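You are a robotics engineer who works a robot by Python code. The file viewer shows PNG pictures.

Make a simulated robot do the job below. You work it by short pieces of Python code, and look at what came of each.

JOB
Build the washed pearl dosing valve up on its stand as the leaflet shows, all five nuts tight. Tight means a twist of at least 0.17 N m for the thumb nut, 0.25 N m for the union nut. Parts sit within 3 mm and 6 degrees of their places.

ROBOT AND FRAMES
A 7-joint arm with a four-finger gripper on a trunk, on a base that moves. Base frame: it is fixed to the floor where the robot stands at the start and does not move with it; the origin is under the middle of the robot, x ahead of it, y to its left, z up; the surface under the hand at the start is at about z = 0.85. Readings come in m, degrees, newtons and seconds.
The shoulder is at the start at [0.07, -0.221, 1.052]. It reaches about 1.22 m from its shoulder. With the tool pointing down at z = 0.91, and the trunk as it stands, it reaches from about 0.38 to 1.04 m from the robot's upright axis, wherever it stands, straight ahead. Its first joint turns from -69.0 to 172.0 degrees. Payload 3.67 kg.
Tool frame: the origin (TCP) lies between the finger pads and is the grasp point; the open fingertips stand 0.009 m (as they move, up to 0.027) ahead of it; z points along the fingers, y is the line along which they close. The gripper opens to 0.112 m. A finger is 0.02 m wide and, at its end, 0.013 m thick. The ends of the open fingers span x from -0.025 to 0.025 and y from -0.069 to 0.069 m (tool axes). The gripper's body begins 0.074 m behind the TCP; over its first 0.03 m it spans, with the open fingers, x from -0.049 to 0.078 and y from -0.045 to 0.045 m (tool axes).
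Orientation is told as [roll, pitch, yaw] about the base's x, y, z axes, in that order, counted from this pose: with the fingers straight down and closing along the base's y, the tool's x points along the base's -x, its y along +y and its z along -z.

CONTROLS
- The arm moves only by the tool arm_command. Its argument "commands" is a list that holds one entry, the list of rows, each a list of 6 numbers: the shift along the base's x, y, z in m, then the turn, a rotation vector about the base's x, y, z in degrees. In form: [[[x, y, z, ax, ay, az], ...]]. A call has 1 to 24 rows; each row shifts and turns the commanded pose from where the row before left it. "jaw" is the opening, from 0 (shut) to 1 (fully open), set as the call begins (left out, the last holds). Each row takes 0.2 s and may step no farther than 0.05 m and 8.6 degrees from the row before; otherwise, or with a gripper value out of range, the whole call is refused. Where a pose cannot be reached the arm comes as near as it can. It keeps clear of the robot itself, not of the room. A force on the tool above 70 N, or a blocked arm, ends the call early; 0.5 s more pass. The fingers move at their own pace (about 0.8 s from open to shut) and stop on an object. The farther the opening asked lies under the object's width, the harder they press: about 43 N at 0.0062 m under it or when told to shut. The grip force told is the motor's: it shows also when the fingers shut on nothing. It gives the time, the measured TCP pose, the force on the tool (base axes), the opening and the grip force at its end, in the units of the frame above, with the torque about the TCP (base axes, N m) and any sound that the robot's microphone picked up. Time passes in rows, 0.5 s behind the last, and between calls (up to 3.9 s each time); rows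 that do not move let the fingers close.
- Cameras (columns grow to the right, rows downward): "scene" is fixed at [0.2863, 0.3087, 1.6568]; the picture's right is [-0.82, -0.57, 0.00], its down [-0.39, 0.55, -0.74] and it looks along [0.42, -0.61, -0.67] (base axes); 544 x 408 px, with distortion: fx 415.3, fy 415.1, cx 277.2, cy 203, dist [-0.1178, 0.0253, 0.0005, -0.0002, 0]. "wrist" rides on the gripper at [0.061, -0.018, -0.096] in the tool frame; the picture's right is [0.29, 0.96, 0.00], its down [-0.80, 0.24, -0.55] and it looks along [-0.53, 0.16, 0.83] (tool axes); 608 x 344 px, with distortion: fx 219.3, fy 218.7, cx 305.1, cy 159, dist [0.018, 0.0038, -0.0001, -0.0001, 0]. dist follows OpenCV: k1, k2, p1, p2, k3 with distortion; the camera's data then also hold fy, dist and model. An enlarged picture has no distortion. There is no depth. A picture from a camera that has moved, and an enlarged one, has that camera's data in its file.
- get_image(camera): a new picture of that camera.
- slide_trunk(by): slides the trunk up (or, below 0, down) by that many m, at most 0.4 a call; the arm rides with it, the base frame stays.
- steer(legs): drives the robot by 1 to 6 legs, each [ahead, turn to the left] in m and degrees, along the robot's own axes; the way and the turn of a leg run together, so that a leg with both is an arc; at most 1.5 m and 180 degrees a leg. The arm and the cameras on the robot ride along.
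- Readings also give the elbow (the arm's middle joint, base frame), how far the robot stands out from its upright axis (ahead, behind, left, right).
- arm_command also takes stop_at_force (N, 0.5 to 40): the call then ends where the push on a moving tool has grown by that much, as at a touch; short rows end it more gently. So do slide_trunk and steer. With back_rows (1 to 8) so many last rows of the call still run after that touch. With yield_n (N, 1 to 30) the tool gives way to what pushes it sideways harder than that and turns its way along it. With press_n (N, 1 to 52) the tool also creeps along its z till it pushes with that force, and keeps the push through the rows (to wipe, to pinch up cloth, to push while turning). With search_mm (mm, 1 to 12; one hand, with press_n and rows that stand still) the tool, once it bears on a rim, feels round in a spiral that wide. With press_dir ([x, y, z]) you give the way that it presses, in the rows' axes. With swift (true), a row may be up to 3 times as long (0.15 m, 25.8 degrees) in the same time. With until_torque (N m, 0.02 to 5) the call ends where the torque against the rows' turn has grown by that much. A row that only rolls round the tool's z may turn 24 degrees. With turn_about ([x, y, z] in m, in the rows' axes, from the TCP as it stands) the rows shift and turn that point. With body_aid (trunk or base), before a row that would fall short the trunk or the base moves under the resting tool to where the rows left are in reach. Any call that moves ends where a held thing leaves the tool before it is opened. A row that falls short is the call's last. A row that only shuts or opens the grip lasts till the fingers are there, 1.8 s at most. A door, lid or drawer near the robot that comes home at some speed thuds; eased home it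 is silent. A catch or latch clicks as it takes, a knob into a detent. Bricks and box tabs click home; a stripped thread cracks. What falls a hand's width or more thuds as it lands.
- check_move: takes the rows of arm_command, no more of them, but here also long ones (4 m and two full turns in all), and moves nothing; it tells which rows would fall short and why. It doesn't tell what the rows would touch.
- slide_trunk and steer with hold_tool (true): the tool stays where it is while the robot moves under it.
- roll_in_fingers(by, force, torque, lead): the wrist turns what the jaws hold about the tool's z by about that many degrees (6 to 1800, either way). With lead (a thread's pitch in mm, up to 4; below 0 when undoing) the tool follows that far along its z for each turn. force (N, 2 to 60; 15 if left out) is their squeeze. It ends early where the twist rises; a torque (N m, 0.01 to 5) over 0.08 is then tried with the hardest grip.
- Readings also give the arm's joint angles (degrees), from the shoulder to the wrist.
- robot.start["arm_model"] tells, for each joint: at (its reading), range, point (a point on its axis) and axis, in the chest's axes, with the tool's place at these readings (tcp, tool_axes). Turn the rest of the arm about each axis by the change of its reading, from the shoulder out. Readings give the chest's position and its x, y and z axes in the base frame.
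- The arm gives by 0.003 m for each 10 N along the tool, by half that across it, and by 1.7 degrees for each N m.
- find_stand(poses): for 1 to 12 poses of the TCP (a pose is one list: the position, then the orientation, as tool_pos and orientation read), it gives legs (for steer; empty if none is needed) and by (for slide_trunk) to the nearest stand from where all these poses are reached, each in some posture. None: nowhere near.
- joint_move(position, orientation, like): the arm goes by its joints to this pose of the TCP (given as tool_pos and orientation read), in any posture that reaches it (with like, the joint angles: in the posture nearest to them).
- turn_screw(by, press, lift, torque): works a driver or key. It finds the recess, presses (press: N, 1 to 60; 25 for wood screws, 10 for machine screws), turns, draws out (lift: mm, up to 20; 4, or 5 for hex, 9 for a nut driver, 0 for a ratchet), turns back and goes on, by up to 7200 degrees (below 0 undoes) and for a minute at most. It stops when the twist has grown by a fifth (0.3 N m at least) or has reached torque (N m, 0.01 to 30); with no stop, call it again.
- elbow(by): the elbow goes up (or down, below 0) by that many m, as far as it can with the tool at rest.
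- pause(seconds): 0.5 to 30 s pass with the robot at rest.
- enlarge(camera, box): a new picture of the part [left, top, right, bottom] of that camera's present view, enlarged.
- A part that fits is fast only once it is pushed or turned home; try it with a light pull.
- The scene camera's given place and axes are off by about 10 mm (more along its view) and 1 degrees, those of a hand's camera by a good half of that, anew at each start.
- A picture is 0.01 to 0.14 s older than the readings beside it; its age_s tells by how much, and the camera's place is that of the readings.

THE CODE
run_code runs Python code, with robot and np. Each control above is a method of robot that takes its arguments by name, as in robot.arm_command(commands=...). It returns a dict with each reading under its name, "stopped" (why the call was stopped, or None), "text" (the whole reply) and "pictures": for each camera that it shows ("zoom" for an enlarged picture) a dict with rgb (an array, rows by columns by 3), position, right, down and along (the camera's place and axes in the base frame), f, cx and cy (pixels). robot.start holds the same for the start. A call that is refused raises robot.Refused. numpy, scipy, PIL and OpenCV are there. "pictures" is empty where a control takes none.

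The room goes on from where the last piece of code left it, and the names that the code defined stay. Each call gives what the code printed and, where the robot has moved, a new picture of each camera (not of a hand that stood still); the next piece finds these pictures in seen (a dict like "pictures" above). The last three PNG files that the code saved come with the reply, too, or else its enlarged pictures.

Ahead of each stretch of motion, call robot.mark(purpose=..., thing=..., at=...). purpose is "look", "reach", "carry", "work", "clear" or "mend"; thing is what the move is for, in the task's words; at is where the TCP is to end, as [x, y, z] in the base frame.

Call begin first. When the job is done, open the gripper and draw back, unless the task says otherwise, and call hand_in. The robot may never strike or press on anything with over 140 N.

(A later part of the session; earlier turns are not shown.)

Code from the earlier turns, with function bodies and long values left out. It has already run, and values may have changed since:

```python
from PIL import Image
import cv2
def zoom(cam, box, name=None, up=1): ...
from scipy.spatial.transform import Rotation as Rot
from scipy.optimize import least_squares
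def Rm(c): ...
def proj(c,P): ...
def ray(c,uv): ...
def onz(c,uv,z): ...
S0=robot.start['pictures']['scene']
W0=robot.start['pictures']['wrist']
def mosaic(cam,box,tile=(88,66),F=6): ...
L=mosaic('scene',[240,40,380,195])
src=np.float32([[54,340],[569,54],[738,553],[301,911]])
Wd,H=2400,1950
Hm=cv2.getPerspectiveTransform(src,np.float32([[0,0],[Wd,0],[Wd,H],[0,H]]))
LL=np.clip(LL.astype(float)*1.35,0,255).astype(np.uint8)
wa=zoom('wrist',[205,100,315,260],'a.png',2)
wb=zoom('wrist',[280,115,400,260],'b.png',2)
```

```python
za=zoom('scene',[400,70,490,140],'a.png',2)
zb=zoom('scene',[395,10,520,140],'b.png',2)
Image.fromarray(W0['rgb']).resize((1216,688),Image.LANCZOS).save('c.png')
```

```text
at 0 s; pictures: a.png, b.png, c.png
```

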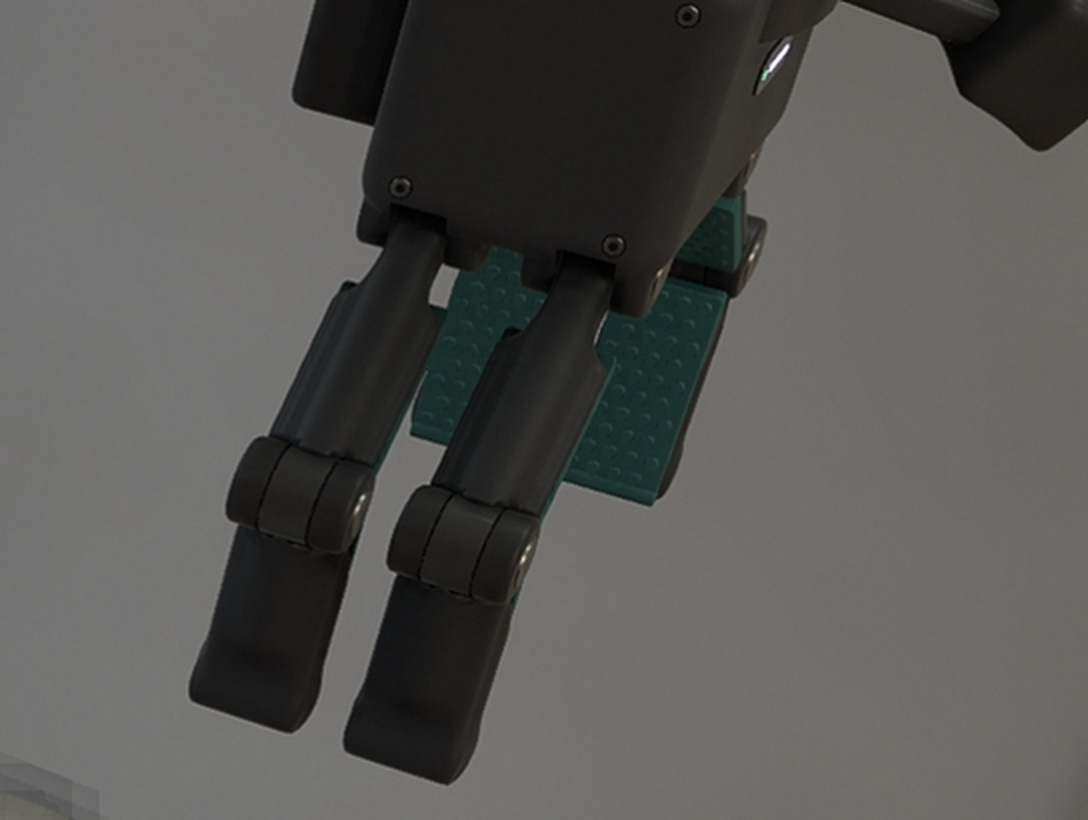

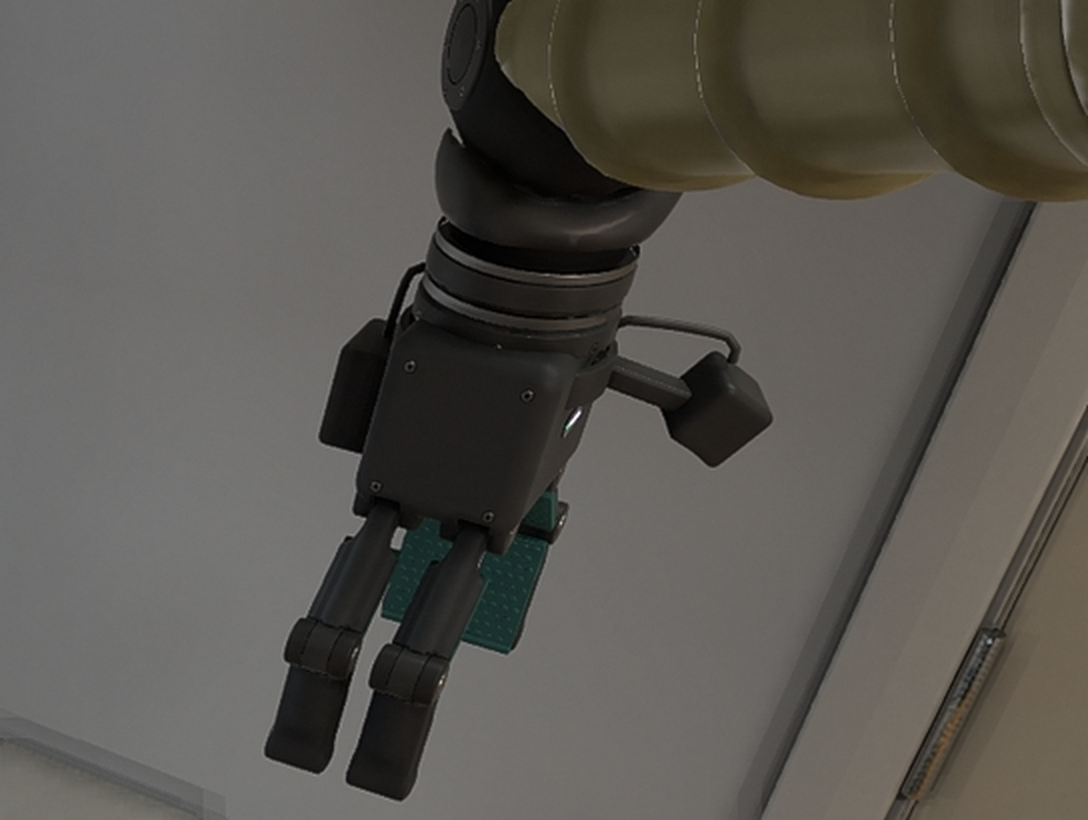

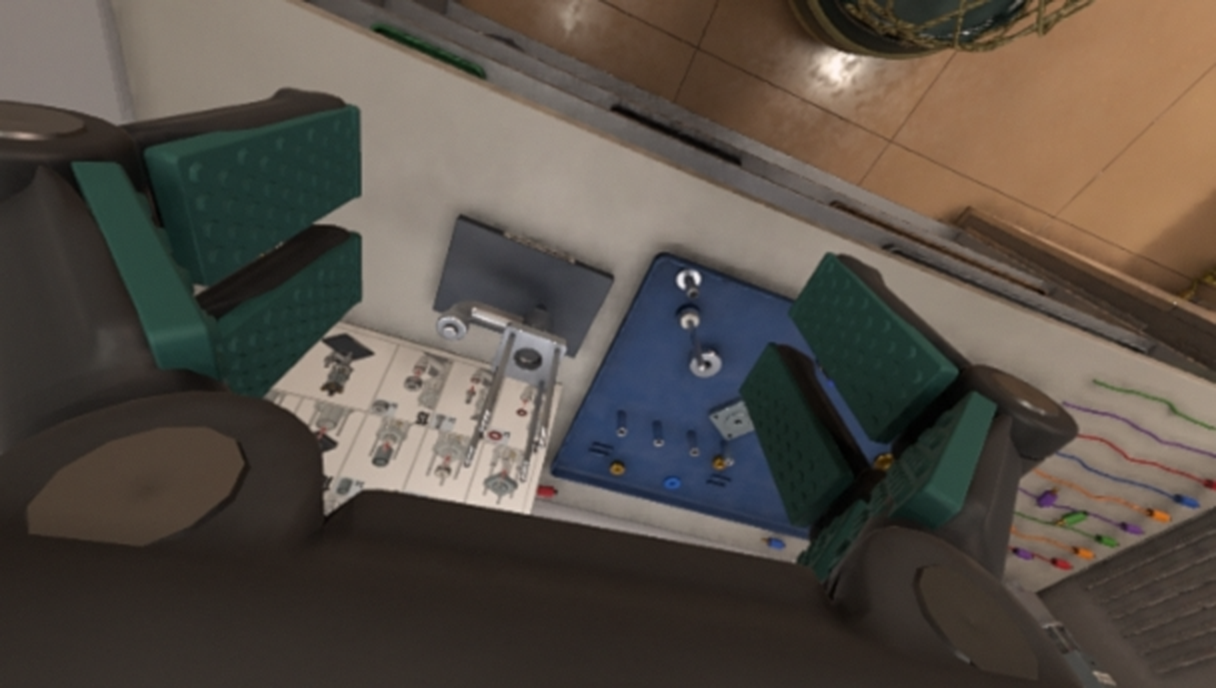

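```python
def tri(obs):
    A=np.zeros((3,3)); b=np.zeros(3)
    for c,uv in obs:
        d=ray(c,uv); M=np.eye(3)-np.outer(d,d); A+=M; b+=M@c['position']
    P=np.linalg.solve(A,b)
    res=[np.linalg.norm((np.eye(3)-np.outer(ray(c,uv),ray(c,uv)))@(P-c['position'])) for c,uv in obs]
    return P,np.array(res)
def h(u,v,s=2): return ((u+0.5)/s-0.5,(v+0.5)/s-0.5)
sS=zoom('scene',[290,125,390,215]); sT1=zoom('scene',[180,165,280,240]); sT2=zoom('scene',[250,185,355,290]); sT3=zoom('scene',[90,240,250,360])
print('bore',tri([(sS,h(532,351)),(wa,h(624,343))]))
print('port',tri([(sS,h(675,243)),(wa,h(455,287))]))
print('base c',tri([(sS,h(541,796)),(wa,h(808,170))]))
print('base c2',tri([(sS,h(847,522)),(wa,h(477,37))]))
print('needle top',tri([(sT2,h(650,158)),(wb,h(661,329))]))
print('tail top',tri([(sT2,h(786,320)),(wb,h(638,150))]))
print('union top',tri([(sT2,h(429,344)),(wb,h(670,321))]))
print('sp1',tri([(sT1,h(910,294)),(wb,h(469,483))]))
print('sp2',tri([(sT1,h(769,404)),(wb,h(558,507))]))
print('sp3',tri([(sT1,h(619,521)),(wb,h(643,530))]))
print('sp4',tri([(sT1,h(460,644)),(wb,h(726,553))]))
print('blue',tri([(sT1,h(253,465)),(wb,h(590,604))]))
print('nut1',tri([(sT1,h(541,263)),(wb,h(460,573))]))
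print('plate',tri([(sT1,h(683,781)),(wb,h(745,458))]))
for n,a,b in [('rodA',(465,42),(614,603)),('rodC',(592,97),(654,530)),('rodD',(682,35),(527,497))]:
    print(n,tri([(sS,h(*a)),(wa,h(*b))]))
# pads in tool frame
def toolR(o): return Rot.from_euler('xyz',o,degrees=True).as_matrix()@np.diag([-1,1,-1.])
Rt=toolR(robot.start['orientation']); pt=np.array(robot.start['tool_pos'])
print('cam in tool',Rt.T@(W0['position']-pt),Rm(W0)@Rt)
for uv,yy in [((360,107),-.056),((360,195),-.056),((360,235),-.056),((360,302),-.056),((150,150),-.056),((198,280),-.056),((832,255),.056),((790,315),.056),((772,345),.056),((740,388),.056),((955,375),.056),((890,440),.056),((800,525),.056)]:
    d=Rt.T@ray(W0,h(*uv)); o=Rt.T@(W0['position']-pt); print(uv,o+d*(yy-o[1])/d[1])
```

```text
bore (array([ 0.6758, -0.5532,  0.9569]), array([0.0032, 0.0032]))
port (array([ 0.6664, -0.6314,  0.9563]), array([0.0031, 0.0031]))
base c (array([ 0.6197, -0.481 ,  0.8525]), array([0.0043, 0.0043]))
base c2 (array([ 0.598 , -0.6589,  0.8518]), array([0.0059, 0.0059]))
needle top (array([ 0.6433, -0.3765,  0.9472]), array([0.003, 0.003]))
tail top (array([ 0.5961, -0.3968,  0.8819]), array([0.0042, 0.0042]))
union top (array([ 0.6979, -0.3324,  0.8645]), array([0.0037, 0.0037]))
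sp1 (array([ 0.8312, -0.4035,  0.8807]), array([0.0023, 0.0023]))
sp2 (array([ 0.8345, -0.3471,  0.8817]), array([0.0022, 0.0022]))
sp3 (array([ 0.8385, -0.2911,  0.8819]), array([0.0021, 0.0021]))
sp4 (array([ 0.8422, -0.2349,  0.8829]), array([0.002, 0.002]))
blue (array([ 0.9534, -0.2766,  0.8511]), array([0.0018, 0.0018]))
nut1 (array([ 0.9368, -0.3755,  0.8597]), array([0.0019, 0.0019]))
plate (array([ 0.783 , -0.2454,  0.8615]), array([0.0022, 0.0022]))
rodA (array([ 0.7014, -0.5327,  1.0722]), array([0.0008, 0.0008]))
rodC (array([ 0.6567, -0.5268,  1.0726]), array([0.0014, 0.0014]))
rodD (array([ 0.6518, -0.5722,  1.0724]), array([0.0005, 0.0005]))
cam in tool [ 0.0599 -0.0181 -0.0964] [[ 0.2895  0.9572  0.0036]
 [-0.7949  0.2425 -0.5562]
 [-0.5334  0.1581  0.831 ]]
(360, 107) [ 0.0358 -0.056  -0.0133]
(360, 195) [ 0.0201 -0.056  -0.014 ]
(360, 235) [ 0.0118 -0.056  -0.0143]
(360, 302) [-0.0042 -0.056  -0.0149]
(150, 150) [ 0.0378 -0.056  -0.0534]
(198, 280) [ 0.0228 -0.056  -0.052 ]
(832, 255) [0.0263 0.056  0.0157]
(790, 315) [0.0044 0.056  0.0171]
(772, 345) [-0.0074  0.056   0.0166]
(740, 388) [-0.0291  0.056   0.0189]
(955, 375) [ 0.0272  0.056  -0.0357]
(890, 440) [ 0.0089  0.056  -0.0356]
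(800, 525) [-0.0251  0.056  -0.0342]
at 0 s; pictures: 023_zoom.png, 024_zoom.png, 025_zoom.png
```

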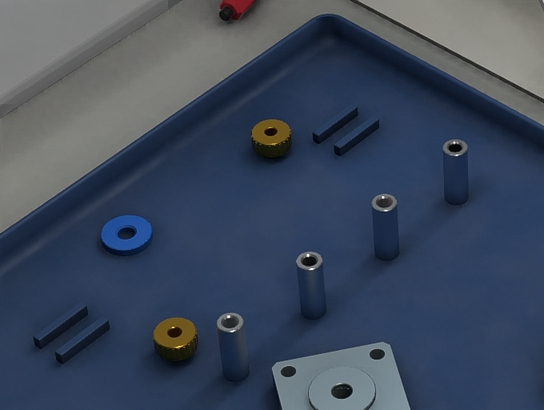

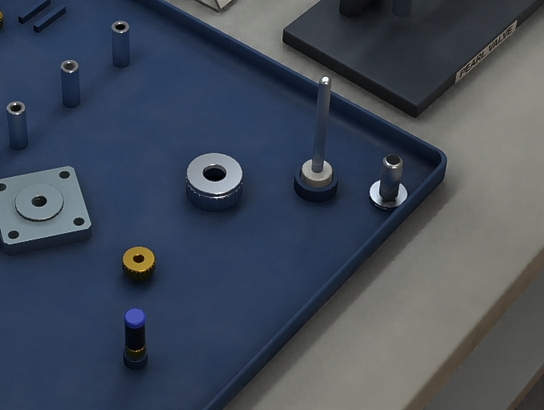

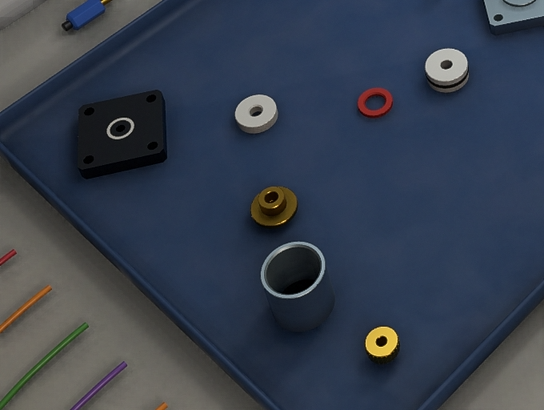

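```python
pL=zoom('wrist',[60,35,200,205],'a.png',2)
pR=zoom('wrist',[350,115,500,275],'b.png',2)
print(pL['f'],pL['cx'],pL['cy'],pR['f'],pR['cx'],pR['cy'])
```

```text
448.8 654.3 251.5 474.6 48.1 95.3
at 0 s; pictures: a.png, b.png
```

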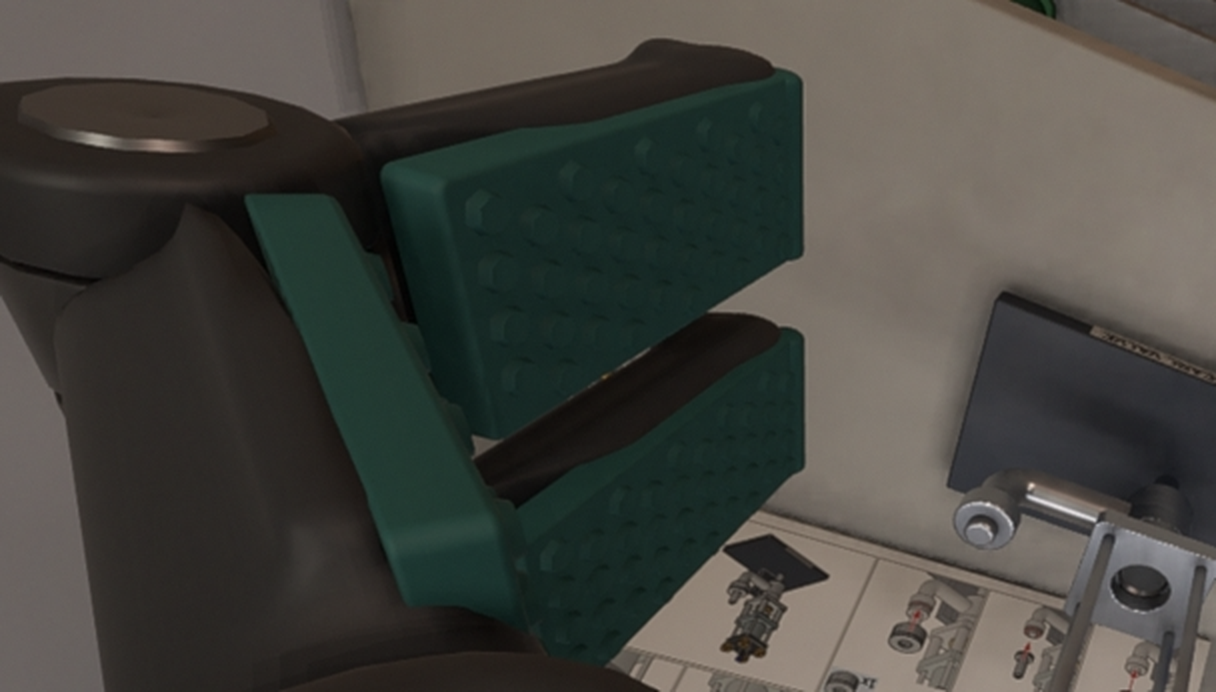

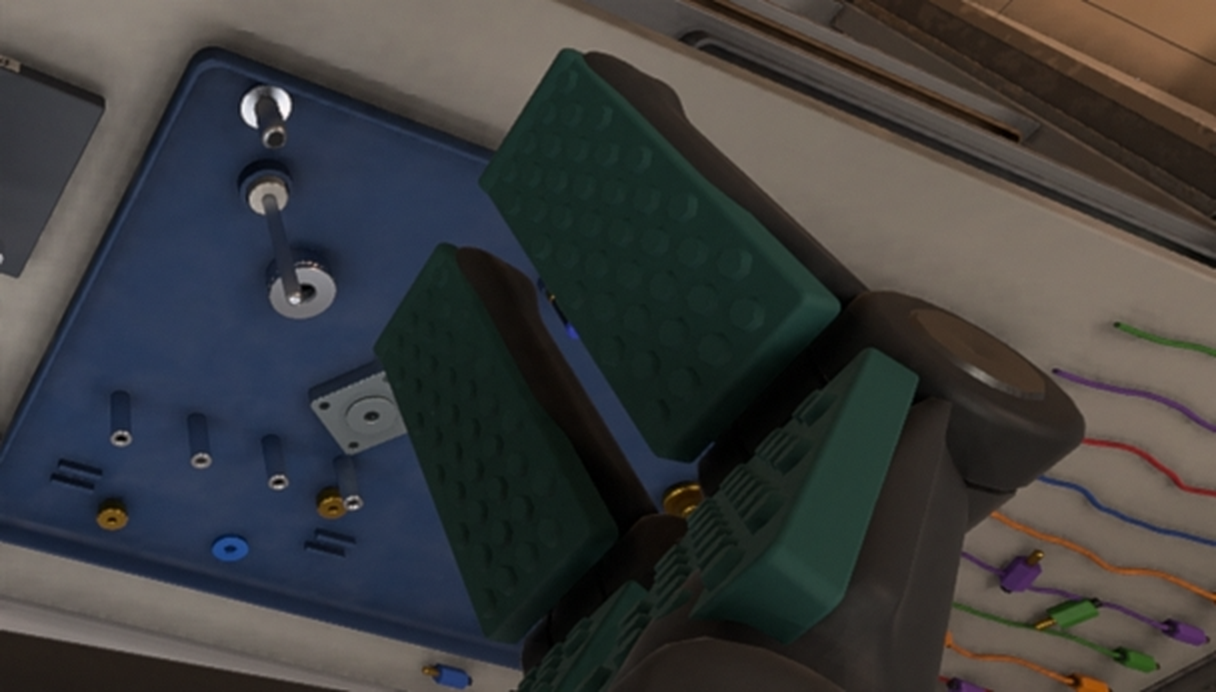

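```python
# nominal mount (tool frame)
Rt0=toolR(robot.start['orientation']); pt0=np.array(robot.start['tool_pos'])
print(robot.start['orientation'],pt0)
Cn_R=Rm(W0)@Rt0; Cn_p=Rt0.T@(W0['position']-pt0)
padobs=[(pL,h(802,78),(.025,-1)),(pL,h(802,256),(.005,-1)),(pL,h(803,334),(-.005,-1)),(pL,h(803,468),(-.025,-1)),
(pR,h(561,50),(.025,1)),(pR,h(479,182),(.005,1)),(pR,h(438,246),(-.005,1)),(pR,h(374,350),(-.025,1))]
def padres(p):
    R=Cn_R@Rot.from_rotvec(p[3:6]).as_matrix().T; c=Cn_p+p[:3]
    r=[]
    for z,uv,(x,s) in padobs:
        xx=np.sign(x)*(0.015+p[7]+np.sign(abs(x)-0.015)*(0.01+p[6]))
        q=R@(np.array([xx,s*0.0562,0.009])-c)
        r+=list(np.array([z['f']*q[0]/q[2]+z['cx'],z['f']*q[1]/q[2]+z['cy']])-uv)
    return np.r_[r,p[:3]/0.006,p[3:6]/0.01,p[6]/0.001,p[7]/0.001]
s=least_squares(padres,np.zeros(8)); print(s.x,np.degrees(s.x[3:6]),s.fun)
```

```text
[0.1, 0.1, 0.0] [ 0.4432 -0.5351  1.2013]
[-0.0057  0.0084  0.0032  0.0008  0.0064 -0.0044 -0.0002 -0.    ] [ 0.0459  0.3645 -0.2528] [-0.1691  0.0064  0.2024 -0.354  -0.1291  0.8602  0.1467 -0.3294  0.5402 -0.1453 -0.5936  0.6782  0.3348 -0.2815 -0.3308 -0.4745 -0.9425  1.4011
  0.5296  0.0802  0.6361 -0.4413 -0.217  -0.0285]
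at 0 s; pictures: none, as the robot has not moved
```

```python
from scipy.ndimage import map_coordinates, gaussian_filter
from PIL import ImageDraw
# corrections are in the camera's own frame: [shift(3), rotvec(3)]
Rw=Cn_R@Rot.from_rotvec(s.x[3:6]).as_matrix().T
CAL={'wrist':np.r_[Cn_R@s.x[:3],Rot.from_matrix(Rw@Cn_R.T).as_rotvec()],'scene':np.zeros(6)}
def isscene(c): return np.allclose(c.get('raw',c)['position'],S0['position'])
def cor(c,cal=None):
    raw=c.get('raw',c)
    if cal is None: cal=CAL['scene' if isscene(raw) else 'wrist']
    R=Rm(raw); U,_,Vt=np.linalg.svd(R); R=U@Vt
    d=dict(raw); d['raw']=raw
    d['position']=raw['position']+R.T@cal[:3]
    R2=Rot.from_rotvec(cal[3:]).as_matrix()@R
    d['right'],d['down'],d['along']=R2
    return d
sG=zoom('scene',[400,70,490,140])
pairs={'bore':[(sS,h(532,351)),(wa,h(624,343))],'port':[(sS,h(675,243)),(wa,h(455,287))],
'bc':[(sS,h(541,796)),(wa,h(808,170))],'bc2':[(sS,h(847,522)),(wa,h(477,37))],
'ndl':[(sT2,h(650,158)),(wb,h(661,329))],'tail':[(sT2,h(786,320)),(wb,h(638,150))],'union':[(sT2,h(429,344)),(wb,h(670,321))],
'sp1':[(sT1,h(910,294)),(wb,h(469,483))],'sp2':[(sT1,h(769,404)),(wb,h(558,507))],'sp3':[(sT1,h(619,521)),(wb,h(643,530))],'sp4':[(sT1,h(460,644)),(wb,h(726,553))],
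'blue':[(sT1,h(253,465)),(wb,h(590,604))],'nut1':[(sT1,h(541,263)),(wb,h(460,573))],'plate':[(sT1,h(683,781)),(wb,h(745,458))],
'rodA':[(sS,h(465,42)),(wa,h(614,603))],'rodC':[(sS,h(592,97)),(wa,h(654,530))],'rodD':[(sS,h(682,35)),(wa,h(527,497))]}
# far pad corners in scene
padS=[(sG,h(411,433),(-0.025,-0.0562,0.009)),(sG,h(654,502),(0.025,-0.0562,0.009))]
def res(p):
    cal=p; r=[]; Ps={}
    for k,o in pairs.items():
        oo=[(cor(c,cal) if isscene(c) else cor(c),uv) for c,uv in o]
        P,_=tri(oo); Ps[k]=P
        for c,uv in oo: r+=list((proj(c,P)[0]-uv)/0.7)
    for c,uv,t in padS: r+=list((proj(cor(c,cal),pt0+Rt0@np.array(t))[0]-uv)/3)
    z=[Ps['sp%d'%i][2] for i in (1,2,3,4)]; r+=list((z-np.mean(z))/0.0003)
    res.P=Ps
    return np.r_[r,p[:3]/0.012,p[3:]/0.017]
s2=least_squares(res,np.zeros(6)); print(s2.x,np.degrees(s2.x[3:])); print(np.round(res(s2.x),1))
CAL['scene']=s2.x
for k,v in res.P.items(): print(k,v)
```

```text
[-0.0066 -0.0086 -0.0083  0.0143 -0.0096  0.0054] [ 0.8165 -0.5527  0.3117]
[ 0.4  0.6 -0.2  0.5 -0.1 -0.1  0.  -0.1 -0.3 -0.3  0.1 -0.2  0.7  0.7 -0.2  0.7  0.2  0.3 -0.1  0.2  0.2  0.2 -0.1  0.2  0.6  0.8 -0.2  0.6 -0.2
 -0.4  0.1 -0.2 -0.  -0.   0.  -0.   0.1  0.2 -0.   0.1  0.2  0.4 -0.1  0.2 -0.1 -0.3  0.  -0.1 -0.3 -0.7  0.1 -0.3 -0.3 -0.4  0.1 -0.2  0.   0.1
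 -0.   0.1  0.2  0.6 -0.3  0.5 -0.5 -1.4  0.7 -1.2 -0.4 -0.4 -0.9  0.2  0.4  0.7 -1.  -0.1 -0.6 -0.7 -0.7  0.8 -0.6  0.3]
bore [ 0.6668 -0.5433  0.9623]
port [ 0.6562 -0.6182  0.964 ]
bc [ 0.6124 -0.4734  0.857 ]
bc2 [ 0.5894 -0.646   0.8603]
ndl [ 0.6372 -0.3713  0.9495]
tail [ 0.5901 -0.391   0.885 ]
union [ 0.6911 -0.327   0.8661]
sp1 [ 0.8218 -0.3963  0.8824]
sp2 [ 0.8259 -0.3408  0.8825]
sp3 [ 0.8306 -0.2855  0.882 ]
sp4 [ 0.8349 -0.2297  0.8823]
blue [ 0.944  -0.2703  0.8504]
nut1 [ 0.9263 -0.3682  0.8603]
plate [ 0.776  -0.2403  0.8614]
rodA [ 0.6927 -0.5238  1.0753]
rodC [ 0.6487 -0.5183  1.0764]
rodD [ 0.6429 -0.5617  1.0773]
at 0 s; pictures: 028_zoom.png
```

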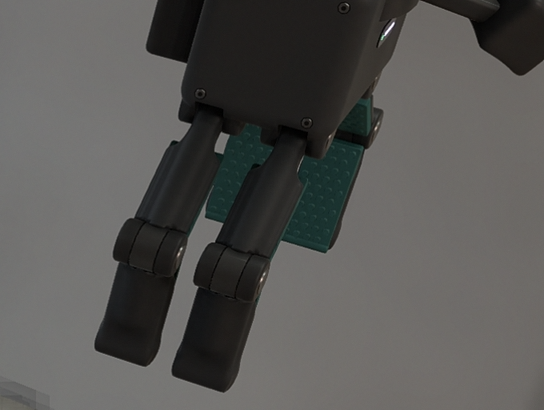

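```python
def rawuv(cam_pic,P):
    return proj(cor(cam_pic),P)[0]
def snap(cam,P,mag=6,base=None):
    base=base or (S0 if cam=='scene' else CUR['wrist'])
    u,v=rawuv(base,np.array(P,float)); Hh,Ww=base['rgb'].shape[:2]
    w,hh=Ww/mag/2,Hh/mag/2
    u=np.clip(u,w,Ww-w); v=np.clip(v,hh,Hh-hh)
    return cor(zoom(cam,[int(round(u-w)),int(round(v-hh)),int(round(u+w)),int(round(v+hh))]))
CUR={'wrist':W0}
def crop(c,P,half,up=3,gain=1.3):
    u,v=proj(c,np.array(P,float))[0]
    hx,hy=(half,half) if np.isscalar(half) else half
    x0,y0=int(round(u-hx)),int(round(v-hy))
    M=np.array([[up,0,(-x0+0.5)*up-0.5],[0,up,(-y0+0.5)*up-0.5]],float)
    im=cv2.warpAffine(c['rgb'],M,(int(2*hx*up),int(2*hy*up)),flags=cv2.INTER_CUBIC)
    im=(255*(im/255.)**(1/gain)).astype(np.uint8)
    d=dict(c); d.update(rgb=im,f=c['f']*up,cx=c['cx']*up+M[0,2],cy=c['cy']*up+M[1,2])
    raw=dict(c.get('raw',c)); raw.update(rgb=im,f=d['f'],cx=d['cx'],cy=d['cy']); d['raw']=raw
    return d
def sheet(ims,name,cols=3):
    ims=[i['rgb'] if isinstance(i,dict) else i for i in ims]
    hh=max(i.shape[0] for i in ims); w=max(i.shape[1] for i in ims)
    rows=(len(ims)+cols-1)//cols; o=np.zeros((rows*hh,cols*w,3),np.uint8)
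    for k,i in enumerate(ims): o[k//cols*hh:k//cols*hh+i.shape[0],k%cols*w:k%cols*w+i.shape[1]]=i
    Image.fromarray(o).save(name)
Sc=cor(S0)
rough={'needle':onz(cor(sT2),h(640,280),0.90),'tail':onz(cor(sT2),h(780,370),0.865),'union':onz(cor(sT2),h(429,360),0.86),
'pin':onz(cor(sT2),h(270,680),0.87),'nut3':onz(cor(sT2),h(277,525),0.856),'plate':onz(cor(sT2),h(79,410),0.858),
'sp1':onz(cor(sT1),h(910,345),0.868),'blue':onz(cor(sT1),h(253,470),0.85),'nut1':onz(cor(sT1),h(541,275),0.856),
'cap':onz(cor(sT3),h(242,265),0.856),'white':onz(cor(sT3),h(512,228),0.852),'red':onz(cor(sT3),h(750,205),0.85),
'piston':onz(cor(sT3),h(893,140),0.856),'brass':onz(cor(sT3),h(547,412),0.858),'tube':onz(cor(sT3),h(595,570),0.87),'nut4':onz(cor(sT3),h(764,690),0.856)}
Z0={k:snap('scene',v) for k,v in rough.items()}
for k,v in rough.items(): print(k,v, 'mm/px(4x)',np.linalg.norm(v-Sc['position'])/Z0[k]['f']/4*1000)
C0={k:crop(Z0[k],rough[k],65,up=4,gain=1.5) for k in rough}
sheet([C0[k] for k in ['tail','union','pin','nut3','sp1','blue']],'a.png')
sheet([C0[k] for k in ['white','red','piston','brass','nut4','nut1']],'b.png')
C1={k:crop(Z0[k],rough[k],(100,130),up=3,gain=1.6) for k in ['needle','plate','cap','tube']}
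sheet(list(C1.values()),'c.png',2)
```

```text
needle [ 0.6334 -0.3655  0.9   ] mm/px(4x) 0.10866647726160591
tail [ 0.588  -0.3872  0.865 ] mm/px(4x) 0.11167262021675733
union [ 0.6905 -0.3259  0.86  ] mm/px(4x) 0.11096729055361218
pin [ 0.6509 -0.1779  0.87  ] mm/px(4x) 0.10197082983946434
nut3 [ 0.6922 -0.2389  0.856 ] mm/px(4x) 0.10743935483193537
plate [ 0.7752 -0.2398  0.858 ] mm/px(4x) 0.11089036502760094
sp1 [ 0.8193 -0.3927  0.868 ] mm/px(4x) 0.12022359294155319
blue [ 0.9428 -0.2691  0.85  ] mm/px(4x) 0.12088690572115972
nut1 [ 0.9262 -0.3677  0.856 ] mm/px(4x) 0.12536081655175363
cap [0.9296 0.0354 0.856 ] mm/px(4x) 0.11516337684338644
white [ 0.8643 -0.0349  0.852 ] mm/px(4x) 0.11071012221037804
red [ 0.8005 -0.0949  0.85  ] mm/px(4x) 0.1078501509711947
piston [ 0.7733 -0.1464  0.856 ] mm/px(4x) 0.10720938790377936
brass [0.7918 0.0164 0.858 ] mm/px(4x) 0.10473704506021193
tube [0.7278 0.0544 0.87  ] mm/px(4x) 0.10066877960162902
nut4 [0.6603 0.0492 0.856 ] mm/px(4x) 0.09926562606872182
at 0 s; pictures: a.png, b.png, c.png
```

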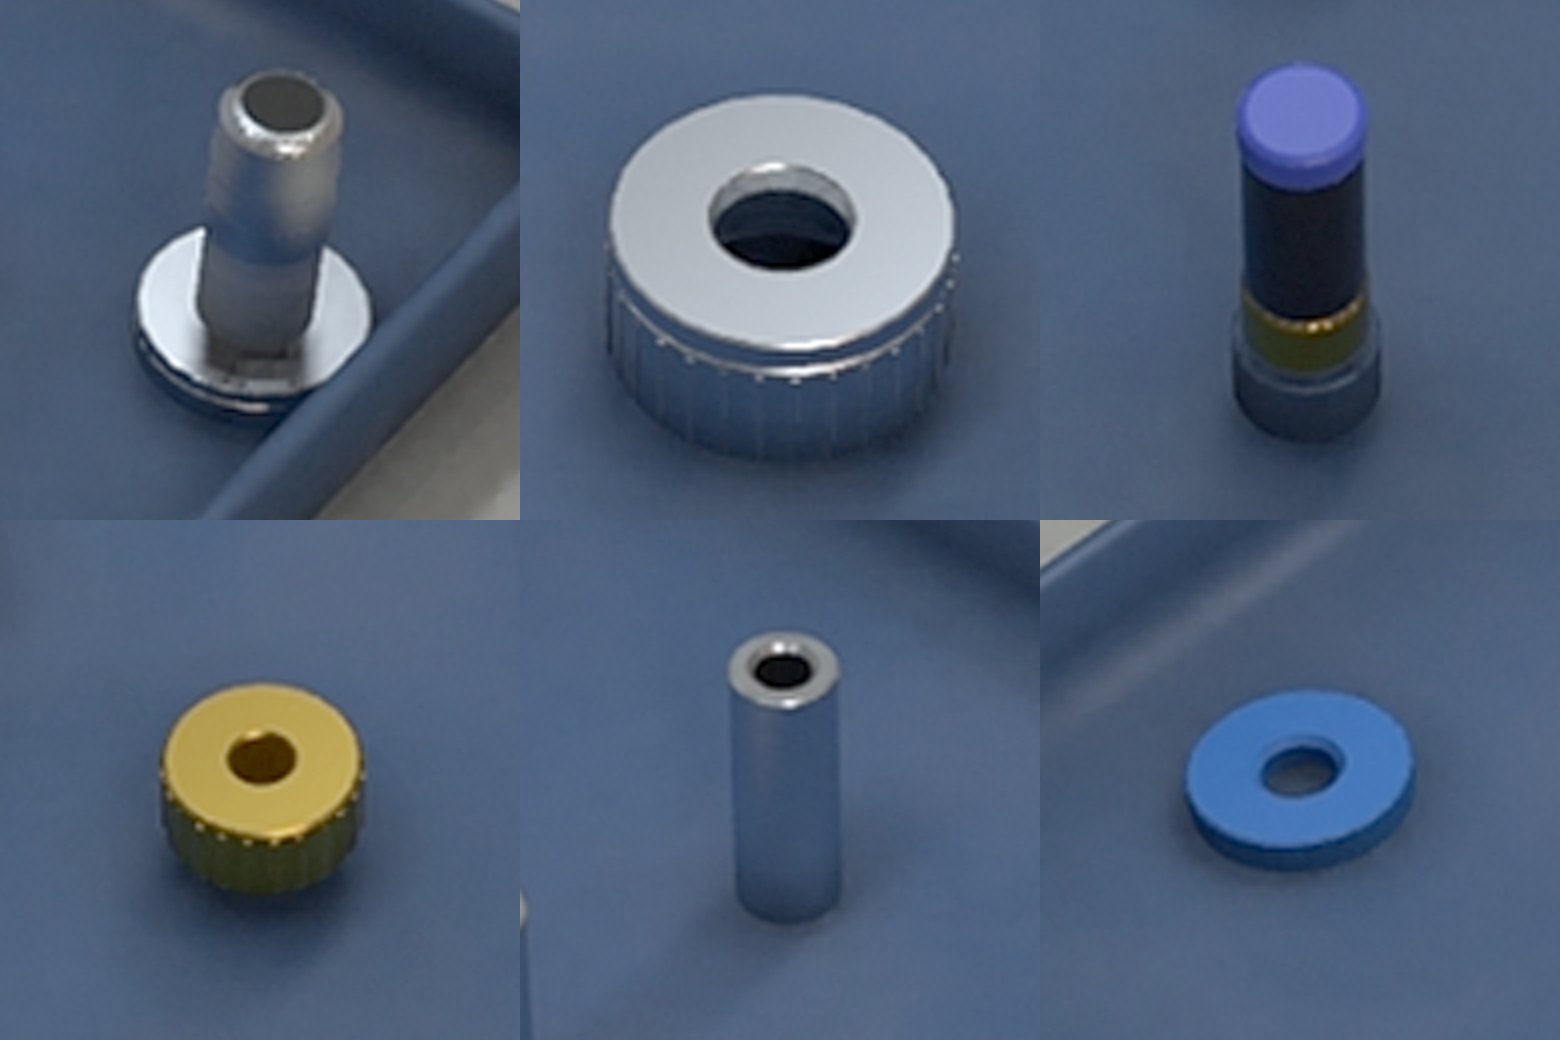

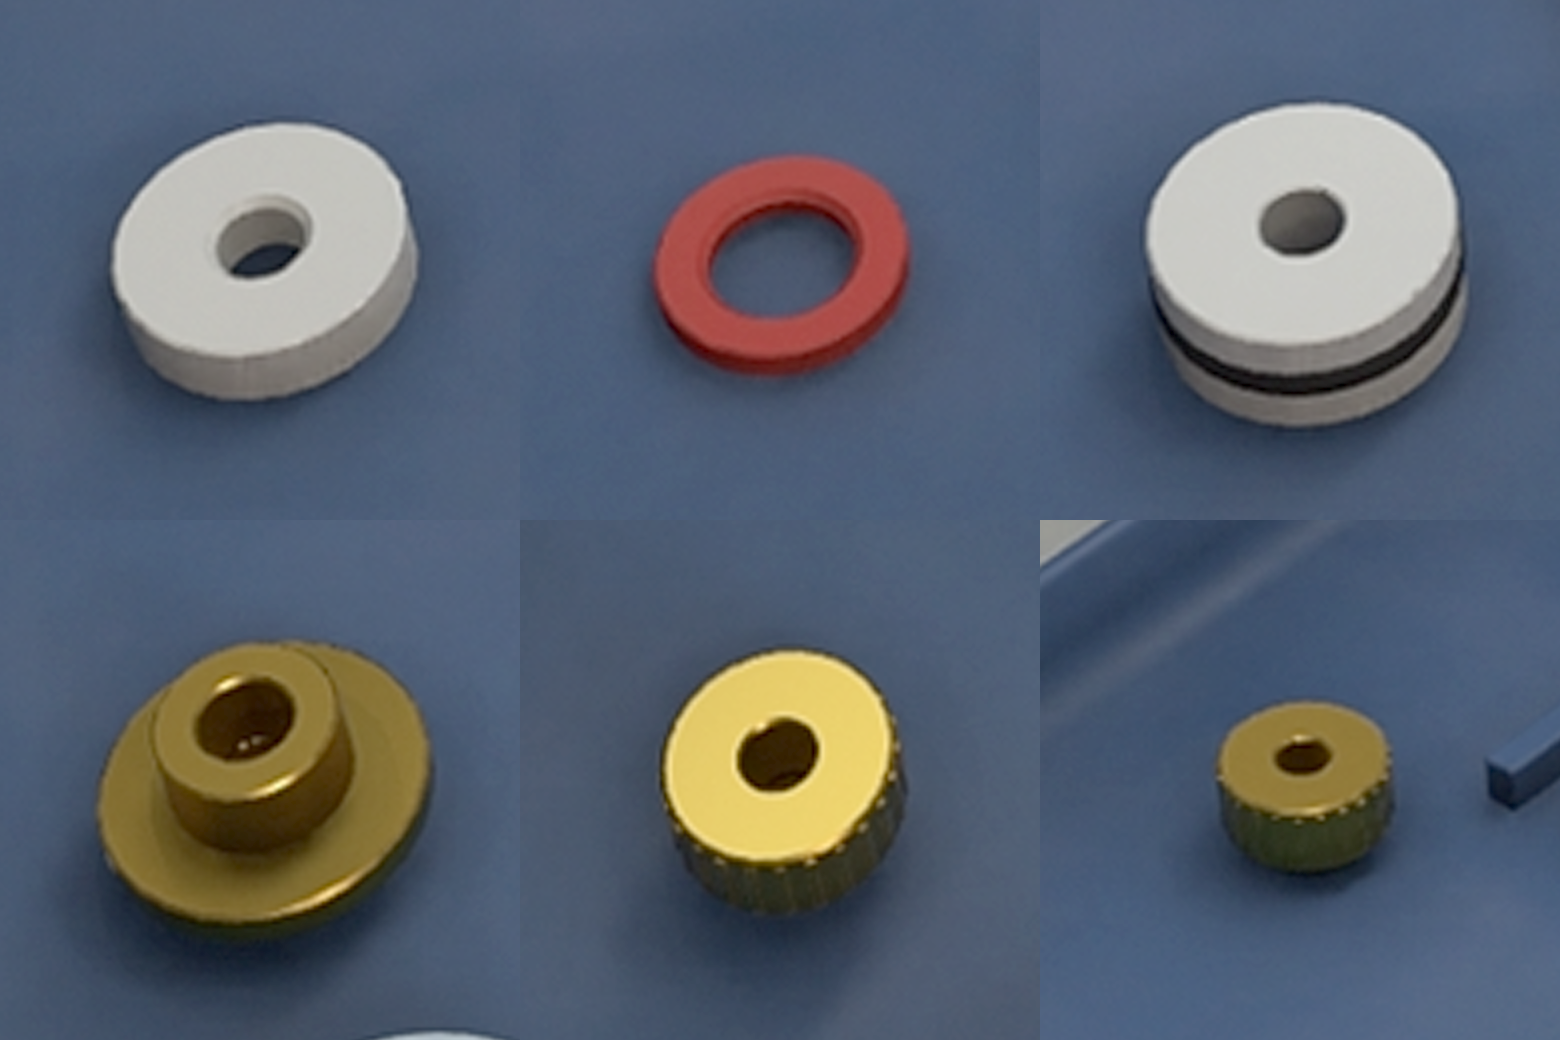

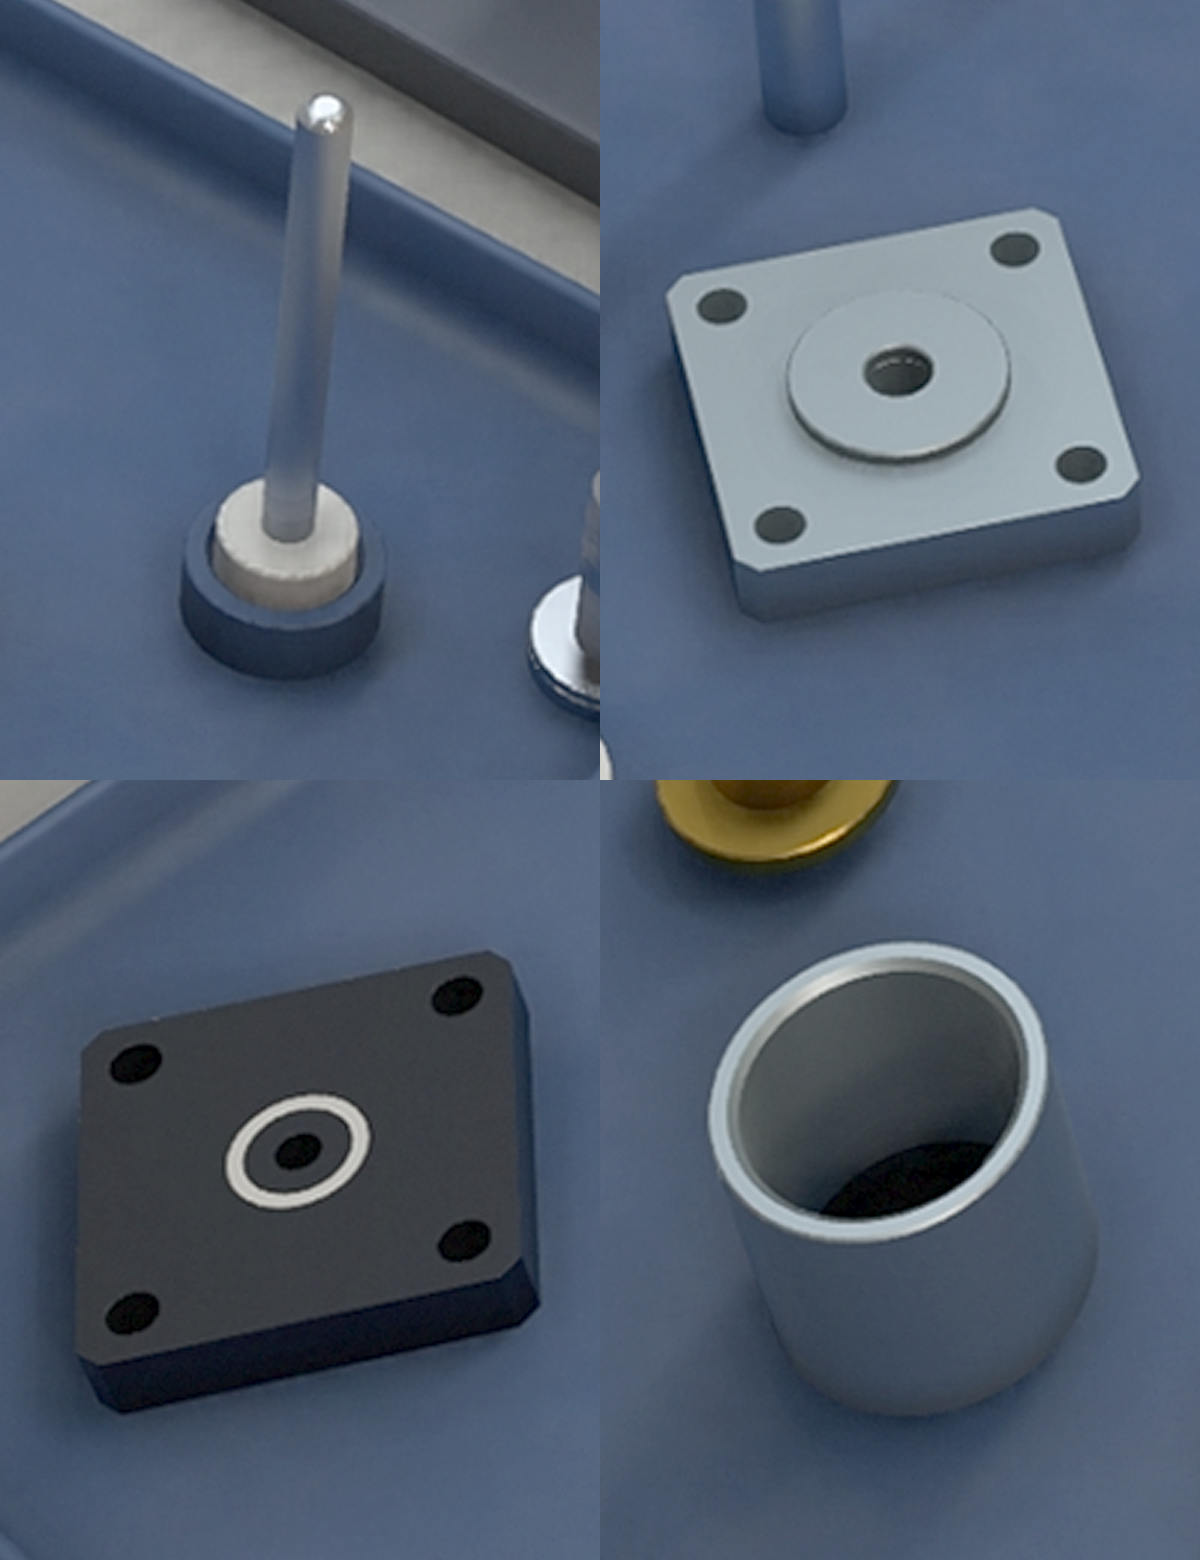

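```python
ST={'r':robot.start,'p':pt0.copy(),'R':toolR([0,0,0]),'jaw':1.0}
LOG=[]
def RZ(yaw,pitch=0): # yaw about base z, after a lean about the closing axis
    return Rot.from_euler('yz',[pitch,yaw],degrees=True).as_matrix()@np.diag([-1,1,-1.])
def path_rows(wps,p0=None,R0=None,v=0.04,w=7.5,ease=True):
    """wps: list of (p,R or None); one flowing run through them"""
    p0=ST['p'] if p0 is None else p0; R0=ST['R'] if R0 is None else R0
    P=[np.array(p0,float)]; Rs=[R0]
    for p,R in wps: P.append(np.array(p,float)); Rs.append(Rs[-1] if R is None else R)
    cost=[max(np.linalg.norm(P[i+1]-P[i])/v,np.degrees(Rot.from_matrix(Rs[i+1]@Rs[i].T).magnitude())/w,1e-6) for i in range(len(P)-1)]
    T=np.r_[0,np.cumsum(cost)]; tot=T[-1]
    n=max(1,int(np.ceil(tot+(1.0 if ease and tot>1 else 0)-1e-9)))
    wt=np.ones(n)
    if ease and n>=3: wt[0]=0.6; wt[-1]=0.4
    ss=np.cumsum(wt)/wt.sum()*tot
    rows=[]; pp,RR=P[0],Rs[0]
    for s_ in ss:
        i=min(np.searchsorted(T,s_-1e-12)-1,len(cost)-1); i=max(i,0); a=(s_-T[i])/cost[i]
        p=P[i]+a*(P[i+1]-P[i]); R=Rot.from_rotvec(a*Rot.from_matrix(Rs[i+1]@Rs[i].T).as_rotvec()).as_matrix()@Rs[i]
        rows.append([float(x) for x in np.r_[p-pp,np.degrees(Rot.from_matrix(R@RR.T).as_rotvec())]]); pp,RR=p,R
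    return rows,P[-1],Rs[-1]
def show(r):
    print('t',r['t'],'pos',r['tool_pos'],'ori',r['orientation'],'F',r['ft_force'],'T',r['torque'],'open',r['opening'],'grip',r['gripper_force'],'stopped',r['stopped'])
def note(r):
    ST['r']=r; LOG.append((ST['p'].copy(),ST['R'].copy(),{k:v for k,v in r.items() if k!='pictures'},{k:v for k,v in r.get('pictures',{}).get('wrist',{}).items() if k!='rgb'}))
    if 'wrist' in r.get('pictures',{}): CUR['wrist']=r['pictures']['wrist']
def go(wps,jaw=None,v=0.04,w=7.5,still=0,ease=True,**kw):
    rows,p,R=path_rows(wps,v=v,w=w,ease=ease); rows+=[[0]*6]*still
    if jaw is not None: kw['jaw']=float(np.clip(jaw/0.1124,0,1)); ST['jaw']=jaw
    assert len(rows)<=24,len(rows)
    r=robot.arm_command(commands=[rows],**kw)
    if r['stopped'] or 'press_n' in kw or 'yield_n' in kw:
        ST['p']=np.array(r['tool_pos']); ST['R']=R
    else: ST['p'],ST['R']=p,R
    note(r); show(r); return r
for k,p,yaw in [('needle',[0.658,-0.374,0.965],-7),('blue',[0.944,-0.27,0.876],38),('blue',[0.944,-0.27,0.876],-52),('nut1',[0.926,-0.368,0.88],0),('cap',[0.93,0.035,0.875],-25),('nut4',[0.66,0.05,0.88],0),('tube',[0.73,0.055,0.91],38),('stand',[0.667,-0.543,1.0],38),('stand',[0.667,-0.543,1.0],-52)]:
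    rows,_,_=path_rows([(p,RZ(yaw))],v=0.08,w=15)
    print(k,yaw,robot.check_move(commands=[rows])['text'])
```

```text
needle -7 every row is in reach
blue 38 every row is in reach
blue -52 every row is in reach
nut1 0 every row is in reach
cap -25 every row is in reach
nut4 0 would fall short: row 2, 3, 4, 5, 6, 7, 8, 9, 10 (row 2: the arm would meet the robot's body; short by 0.063 m and 0.0 degrees; another posture of the arm reaches the last pose; with body_aid the robot looks for a place from which the rows are in reach)
tube 38 would fall short: row 2, 3, 4, 5, 6, 7, 8, 9, 10 (row 2: the arm would meet the robot's body; short by 0.058 m and 3.0 degrees; another posture of the arm reaches the last pose; with body_aid the robot looks for a place from which the rows are in reach)
stand 38 every row is in reach
stand -52 every row is in reach
at 0 s; pictures: scene, wrist
```

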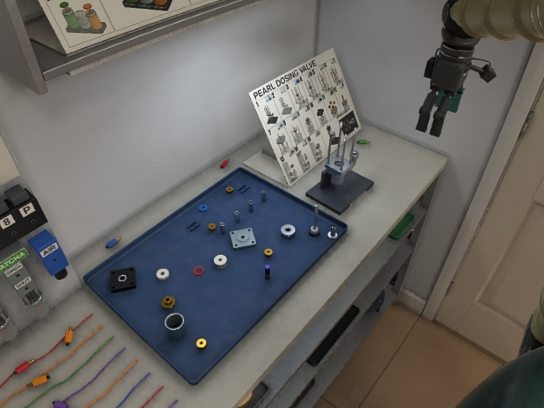

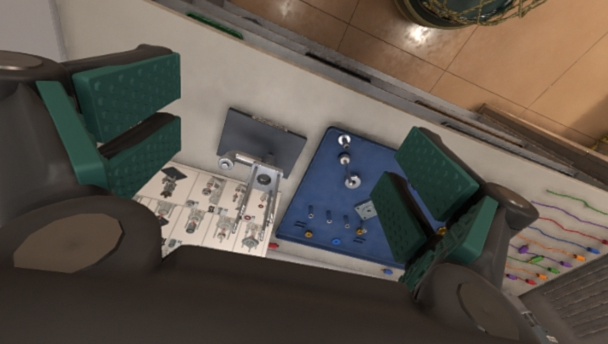

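```python
a=onz(cor(sT1),h(0,236),0.848); b=onz(cor(sT1),h(362,0),0.848); print('wall foot',a,b)
dw=(a-b)/np.linalg.norm(a-b); nw=np.array([dw[1],-dw[0],0]); print(dw,nw)
def onplane(c,uv,p,n):
    d=ray(c,uv); return c['position']+d*((p-c['position'])@n)/(d@n)
zs=zoom('scene',[0,0,290,110],'a.png',2)
Lc=cor(L)
l1=onz(Lc,(301,911),0.85); l2=onz(Lc,(738,553),0.85); print('leaflet foot',l1,l2)
dl=(l1-l2)/np.linalg.norm(l1-l2)
print('leaflet top',onplane(Lc,(54,340),l1,dl),onplane(Lc,(569,54),l2,dl))
for uv in [(225,168),(83,277),(192,385),(349,228)]: print('tray',onz(Sc,uv,0.862))
for uv in [(447,158),(400,205),(240,405)]: print('edge',onz(Sc,uv,0.85))
```

```text
wall foot [ 1.0653 -0.2999  0.848 ] [ 1.0541 -0.4388  0.848 ]
[0.0802 0.9968 0.    ] [ 0.9968 -0.0802  0.    ]
leaflet foot [ 0.7918 -0.4865  0.85  ] [ 0.7592 -0.9098  0.85  ]
leaflet top [ 0.9447 -0.4983  1.1102] [ 0.9118 -0.9216  1.1103]
tray [ 0.9993 -0.4349  0.862 ]
tray [1.0099 0.0914 0.862 ]
tray [0.6132 0.1287 0.862 ]
tray [ 0.5623 -0.4295  0.862 ]
edge [ 0.4435 -0.922   0.85  ]
edge [ 0.4865 -0.6092  0.85  ]
edge [0.5155 0.1013 0.85  ]
at 0 s; pictures: a.png
```

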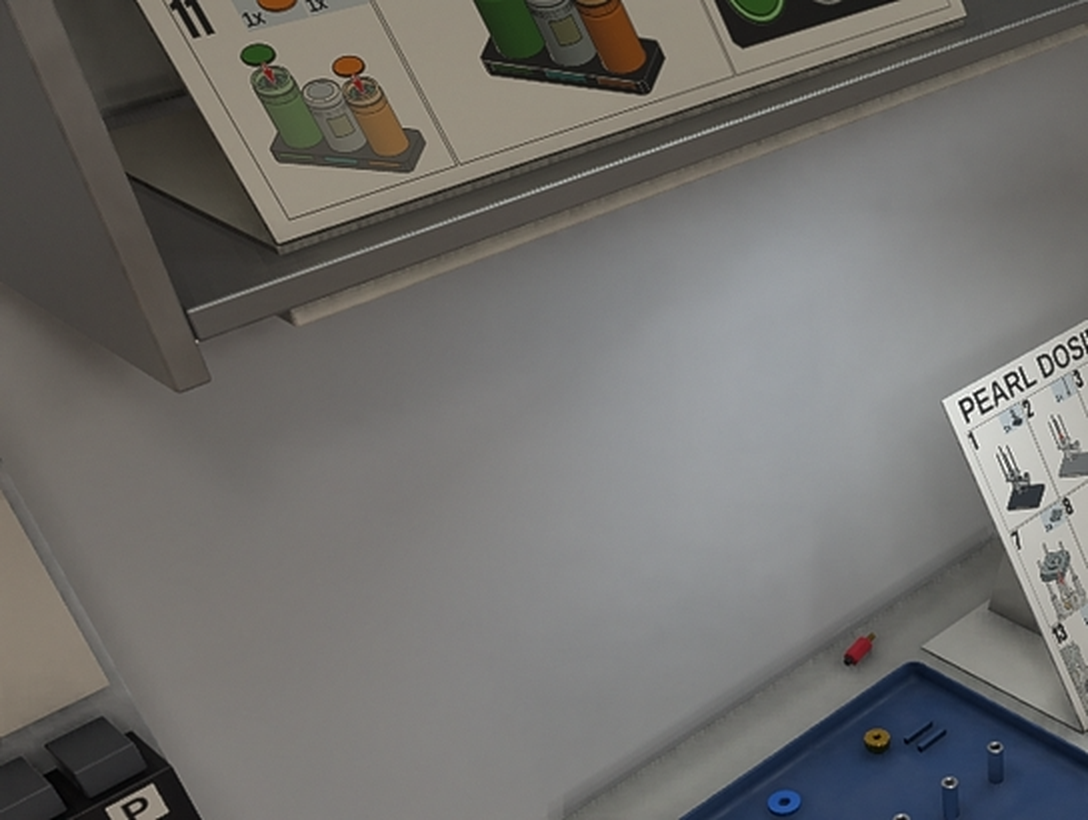

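```python
p=onplane(cor(zs),h(0,285),a,nw); print('shelf at wall (lowest case)',p, 'front',onz(cor(zs),h(180,390),p[2]))
print('leaflet on shelf width check', onz(cor(zs),h(280,245),p[2]+0.05), onz(cor(zs),h(965,15),p[2]+0.05))
robot.mark(purpose='reach',thing='needle',at=[0.658,-0.374,0.965])
r=go([([0.555,-0.48,1.16],RZ(-3))],still=1)
print(r['text'])
```

```text
shelf at wall (lowest case) [1.0929 0.0441 1.3616] front [0.9255 0.0533 1.3616]
leaflet on shelf width check [ 0.9065 -0.0025  1.4116] [ 0.8744 -0.4481  1.4116]
t 1.6 pos [0.5583, -0.4794, 1.1608] ori [0.1, 0.0, -2.9] F [-0.6, 0.1, 0.5] T [0.03, 0.0, 0.02] open 0.1124 grip 0.1 stopped None
t: 1.6
tool_pos: [0.5583, -0.4794, 1.1608]
orientation: [0.1, 0.0, -2.9]
ft_force: [-0.6, 0.1, 0.5]
torque: [0.03, 0.0, 0.02]
opening: 0.1124
gripper_force: 0.1
joint angles: [160.0, -14.0, -46.6, 108.8, 25.7, -69.1, -50.1]
elbow: [0.2692, -0.1207, 1.5245]
joints allow a turn about the tool's z of: [0.0, -130.0]
trunk travel left (down, up): [-0.5, 0.34]
robot x, y, heading: [-0.0009, -0.0, -0.4]
stands out: [0.621, 0.28, 0.3, 0.558]
chest position: [0.0, -0.0, 1.0525]
chest axes: [[1.0, 0.0, 0.0], [0.0, 1.0, 0.0005], [0.0, -0.0005, 1.0]]
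at 2 s; pictures: scene, wrist
```

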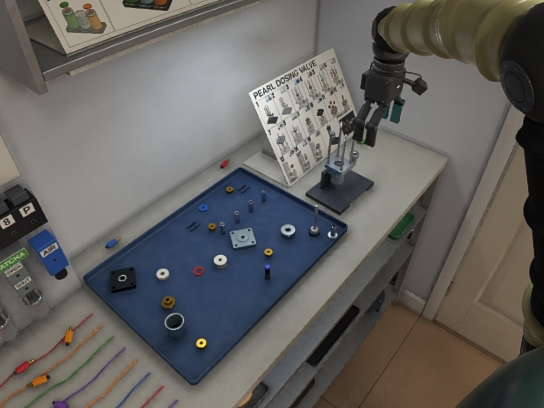

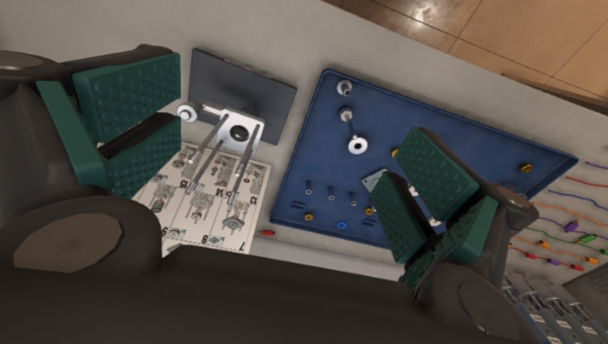

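```python
AM=robot.start['arm_model']
def fk(r,q=None):
    q=np.array(r['joint angles'] if q is None else q,float)
    R=np.eye(3); t=np.zeros(3); pts=[]
    for i in range(7):
        ax=np.array(AM['axis'][i]); p=np.array(AM['point'][i]); pts.append(R@p+t)
        Ri=Rot.from_rotvec(ax/np.linalg.norm(ax)*np.radians(q[i]-AM['at'][i])).as_matrix()
        t=R@(p-Ri@p)+t; R=R@Ri
    C=np.array(r['chest axes']).T; c=np.array(r['chest position'])
    return C@(R@np.array(AM['tcp'])+t)+c, C@R@np.array(AM['tool_axes']).T, [C@p+c for p in pts]
def campose(w):
    raw=w.get('raw',w); R=Rm(raw).T@Cn_R; return raw['position']-R@Cn_p,R
def eul(R): return Rot.from_matrix(R@np.diag([-1,1,-1.])).as_euler('xyz',degrees=True)
for rr,w in [(robot.start,W0),(r,r['pictures']['wrist']),(r,seen['wrist'])]:
    print(rr['tool_pos'],'fk',fk(rr)[0],eul(fk(rr)[1]),'cam',campose(w)[0],eul(campose(w)[1]),w['age_s'])
g=robot.get_image(camera='wrist'); print(g['text']); print(campose(g['pictures']['wrist'])[0])
CUR['wrist']=g['pictures']['wrist']
```

```text
Traceback (most recent call last):
  File "code17", line 15, in <module>
    for rr,w in [(robot.start,W0),(r,r['pictures']['wrist']),(r,seen['wrist'])]:
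                                     ~~~~~~~~~~~~~^^^^^^^^^
KeyError: 'wrist'
at 2 s; pictures: none, as the robot has not moved
```

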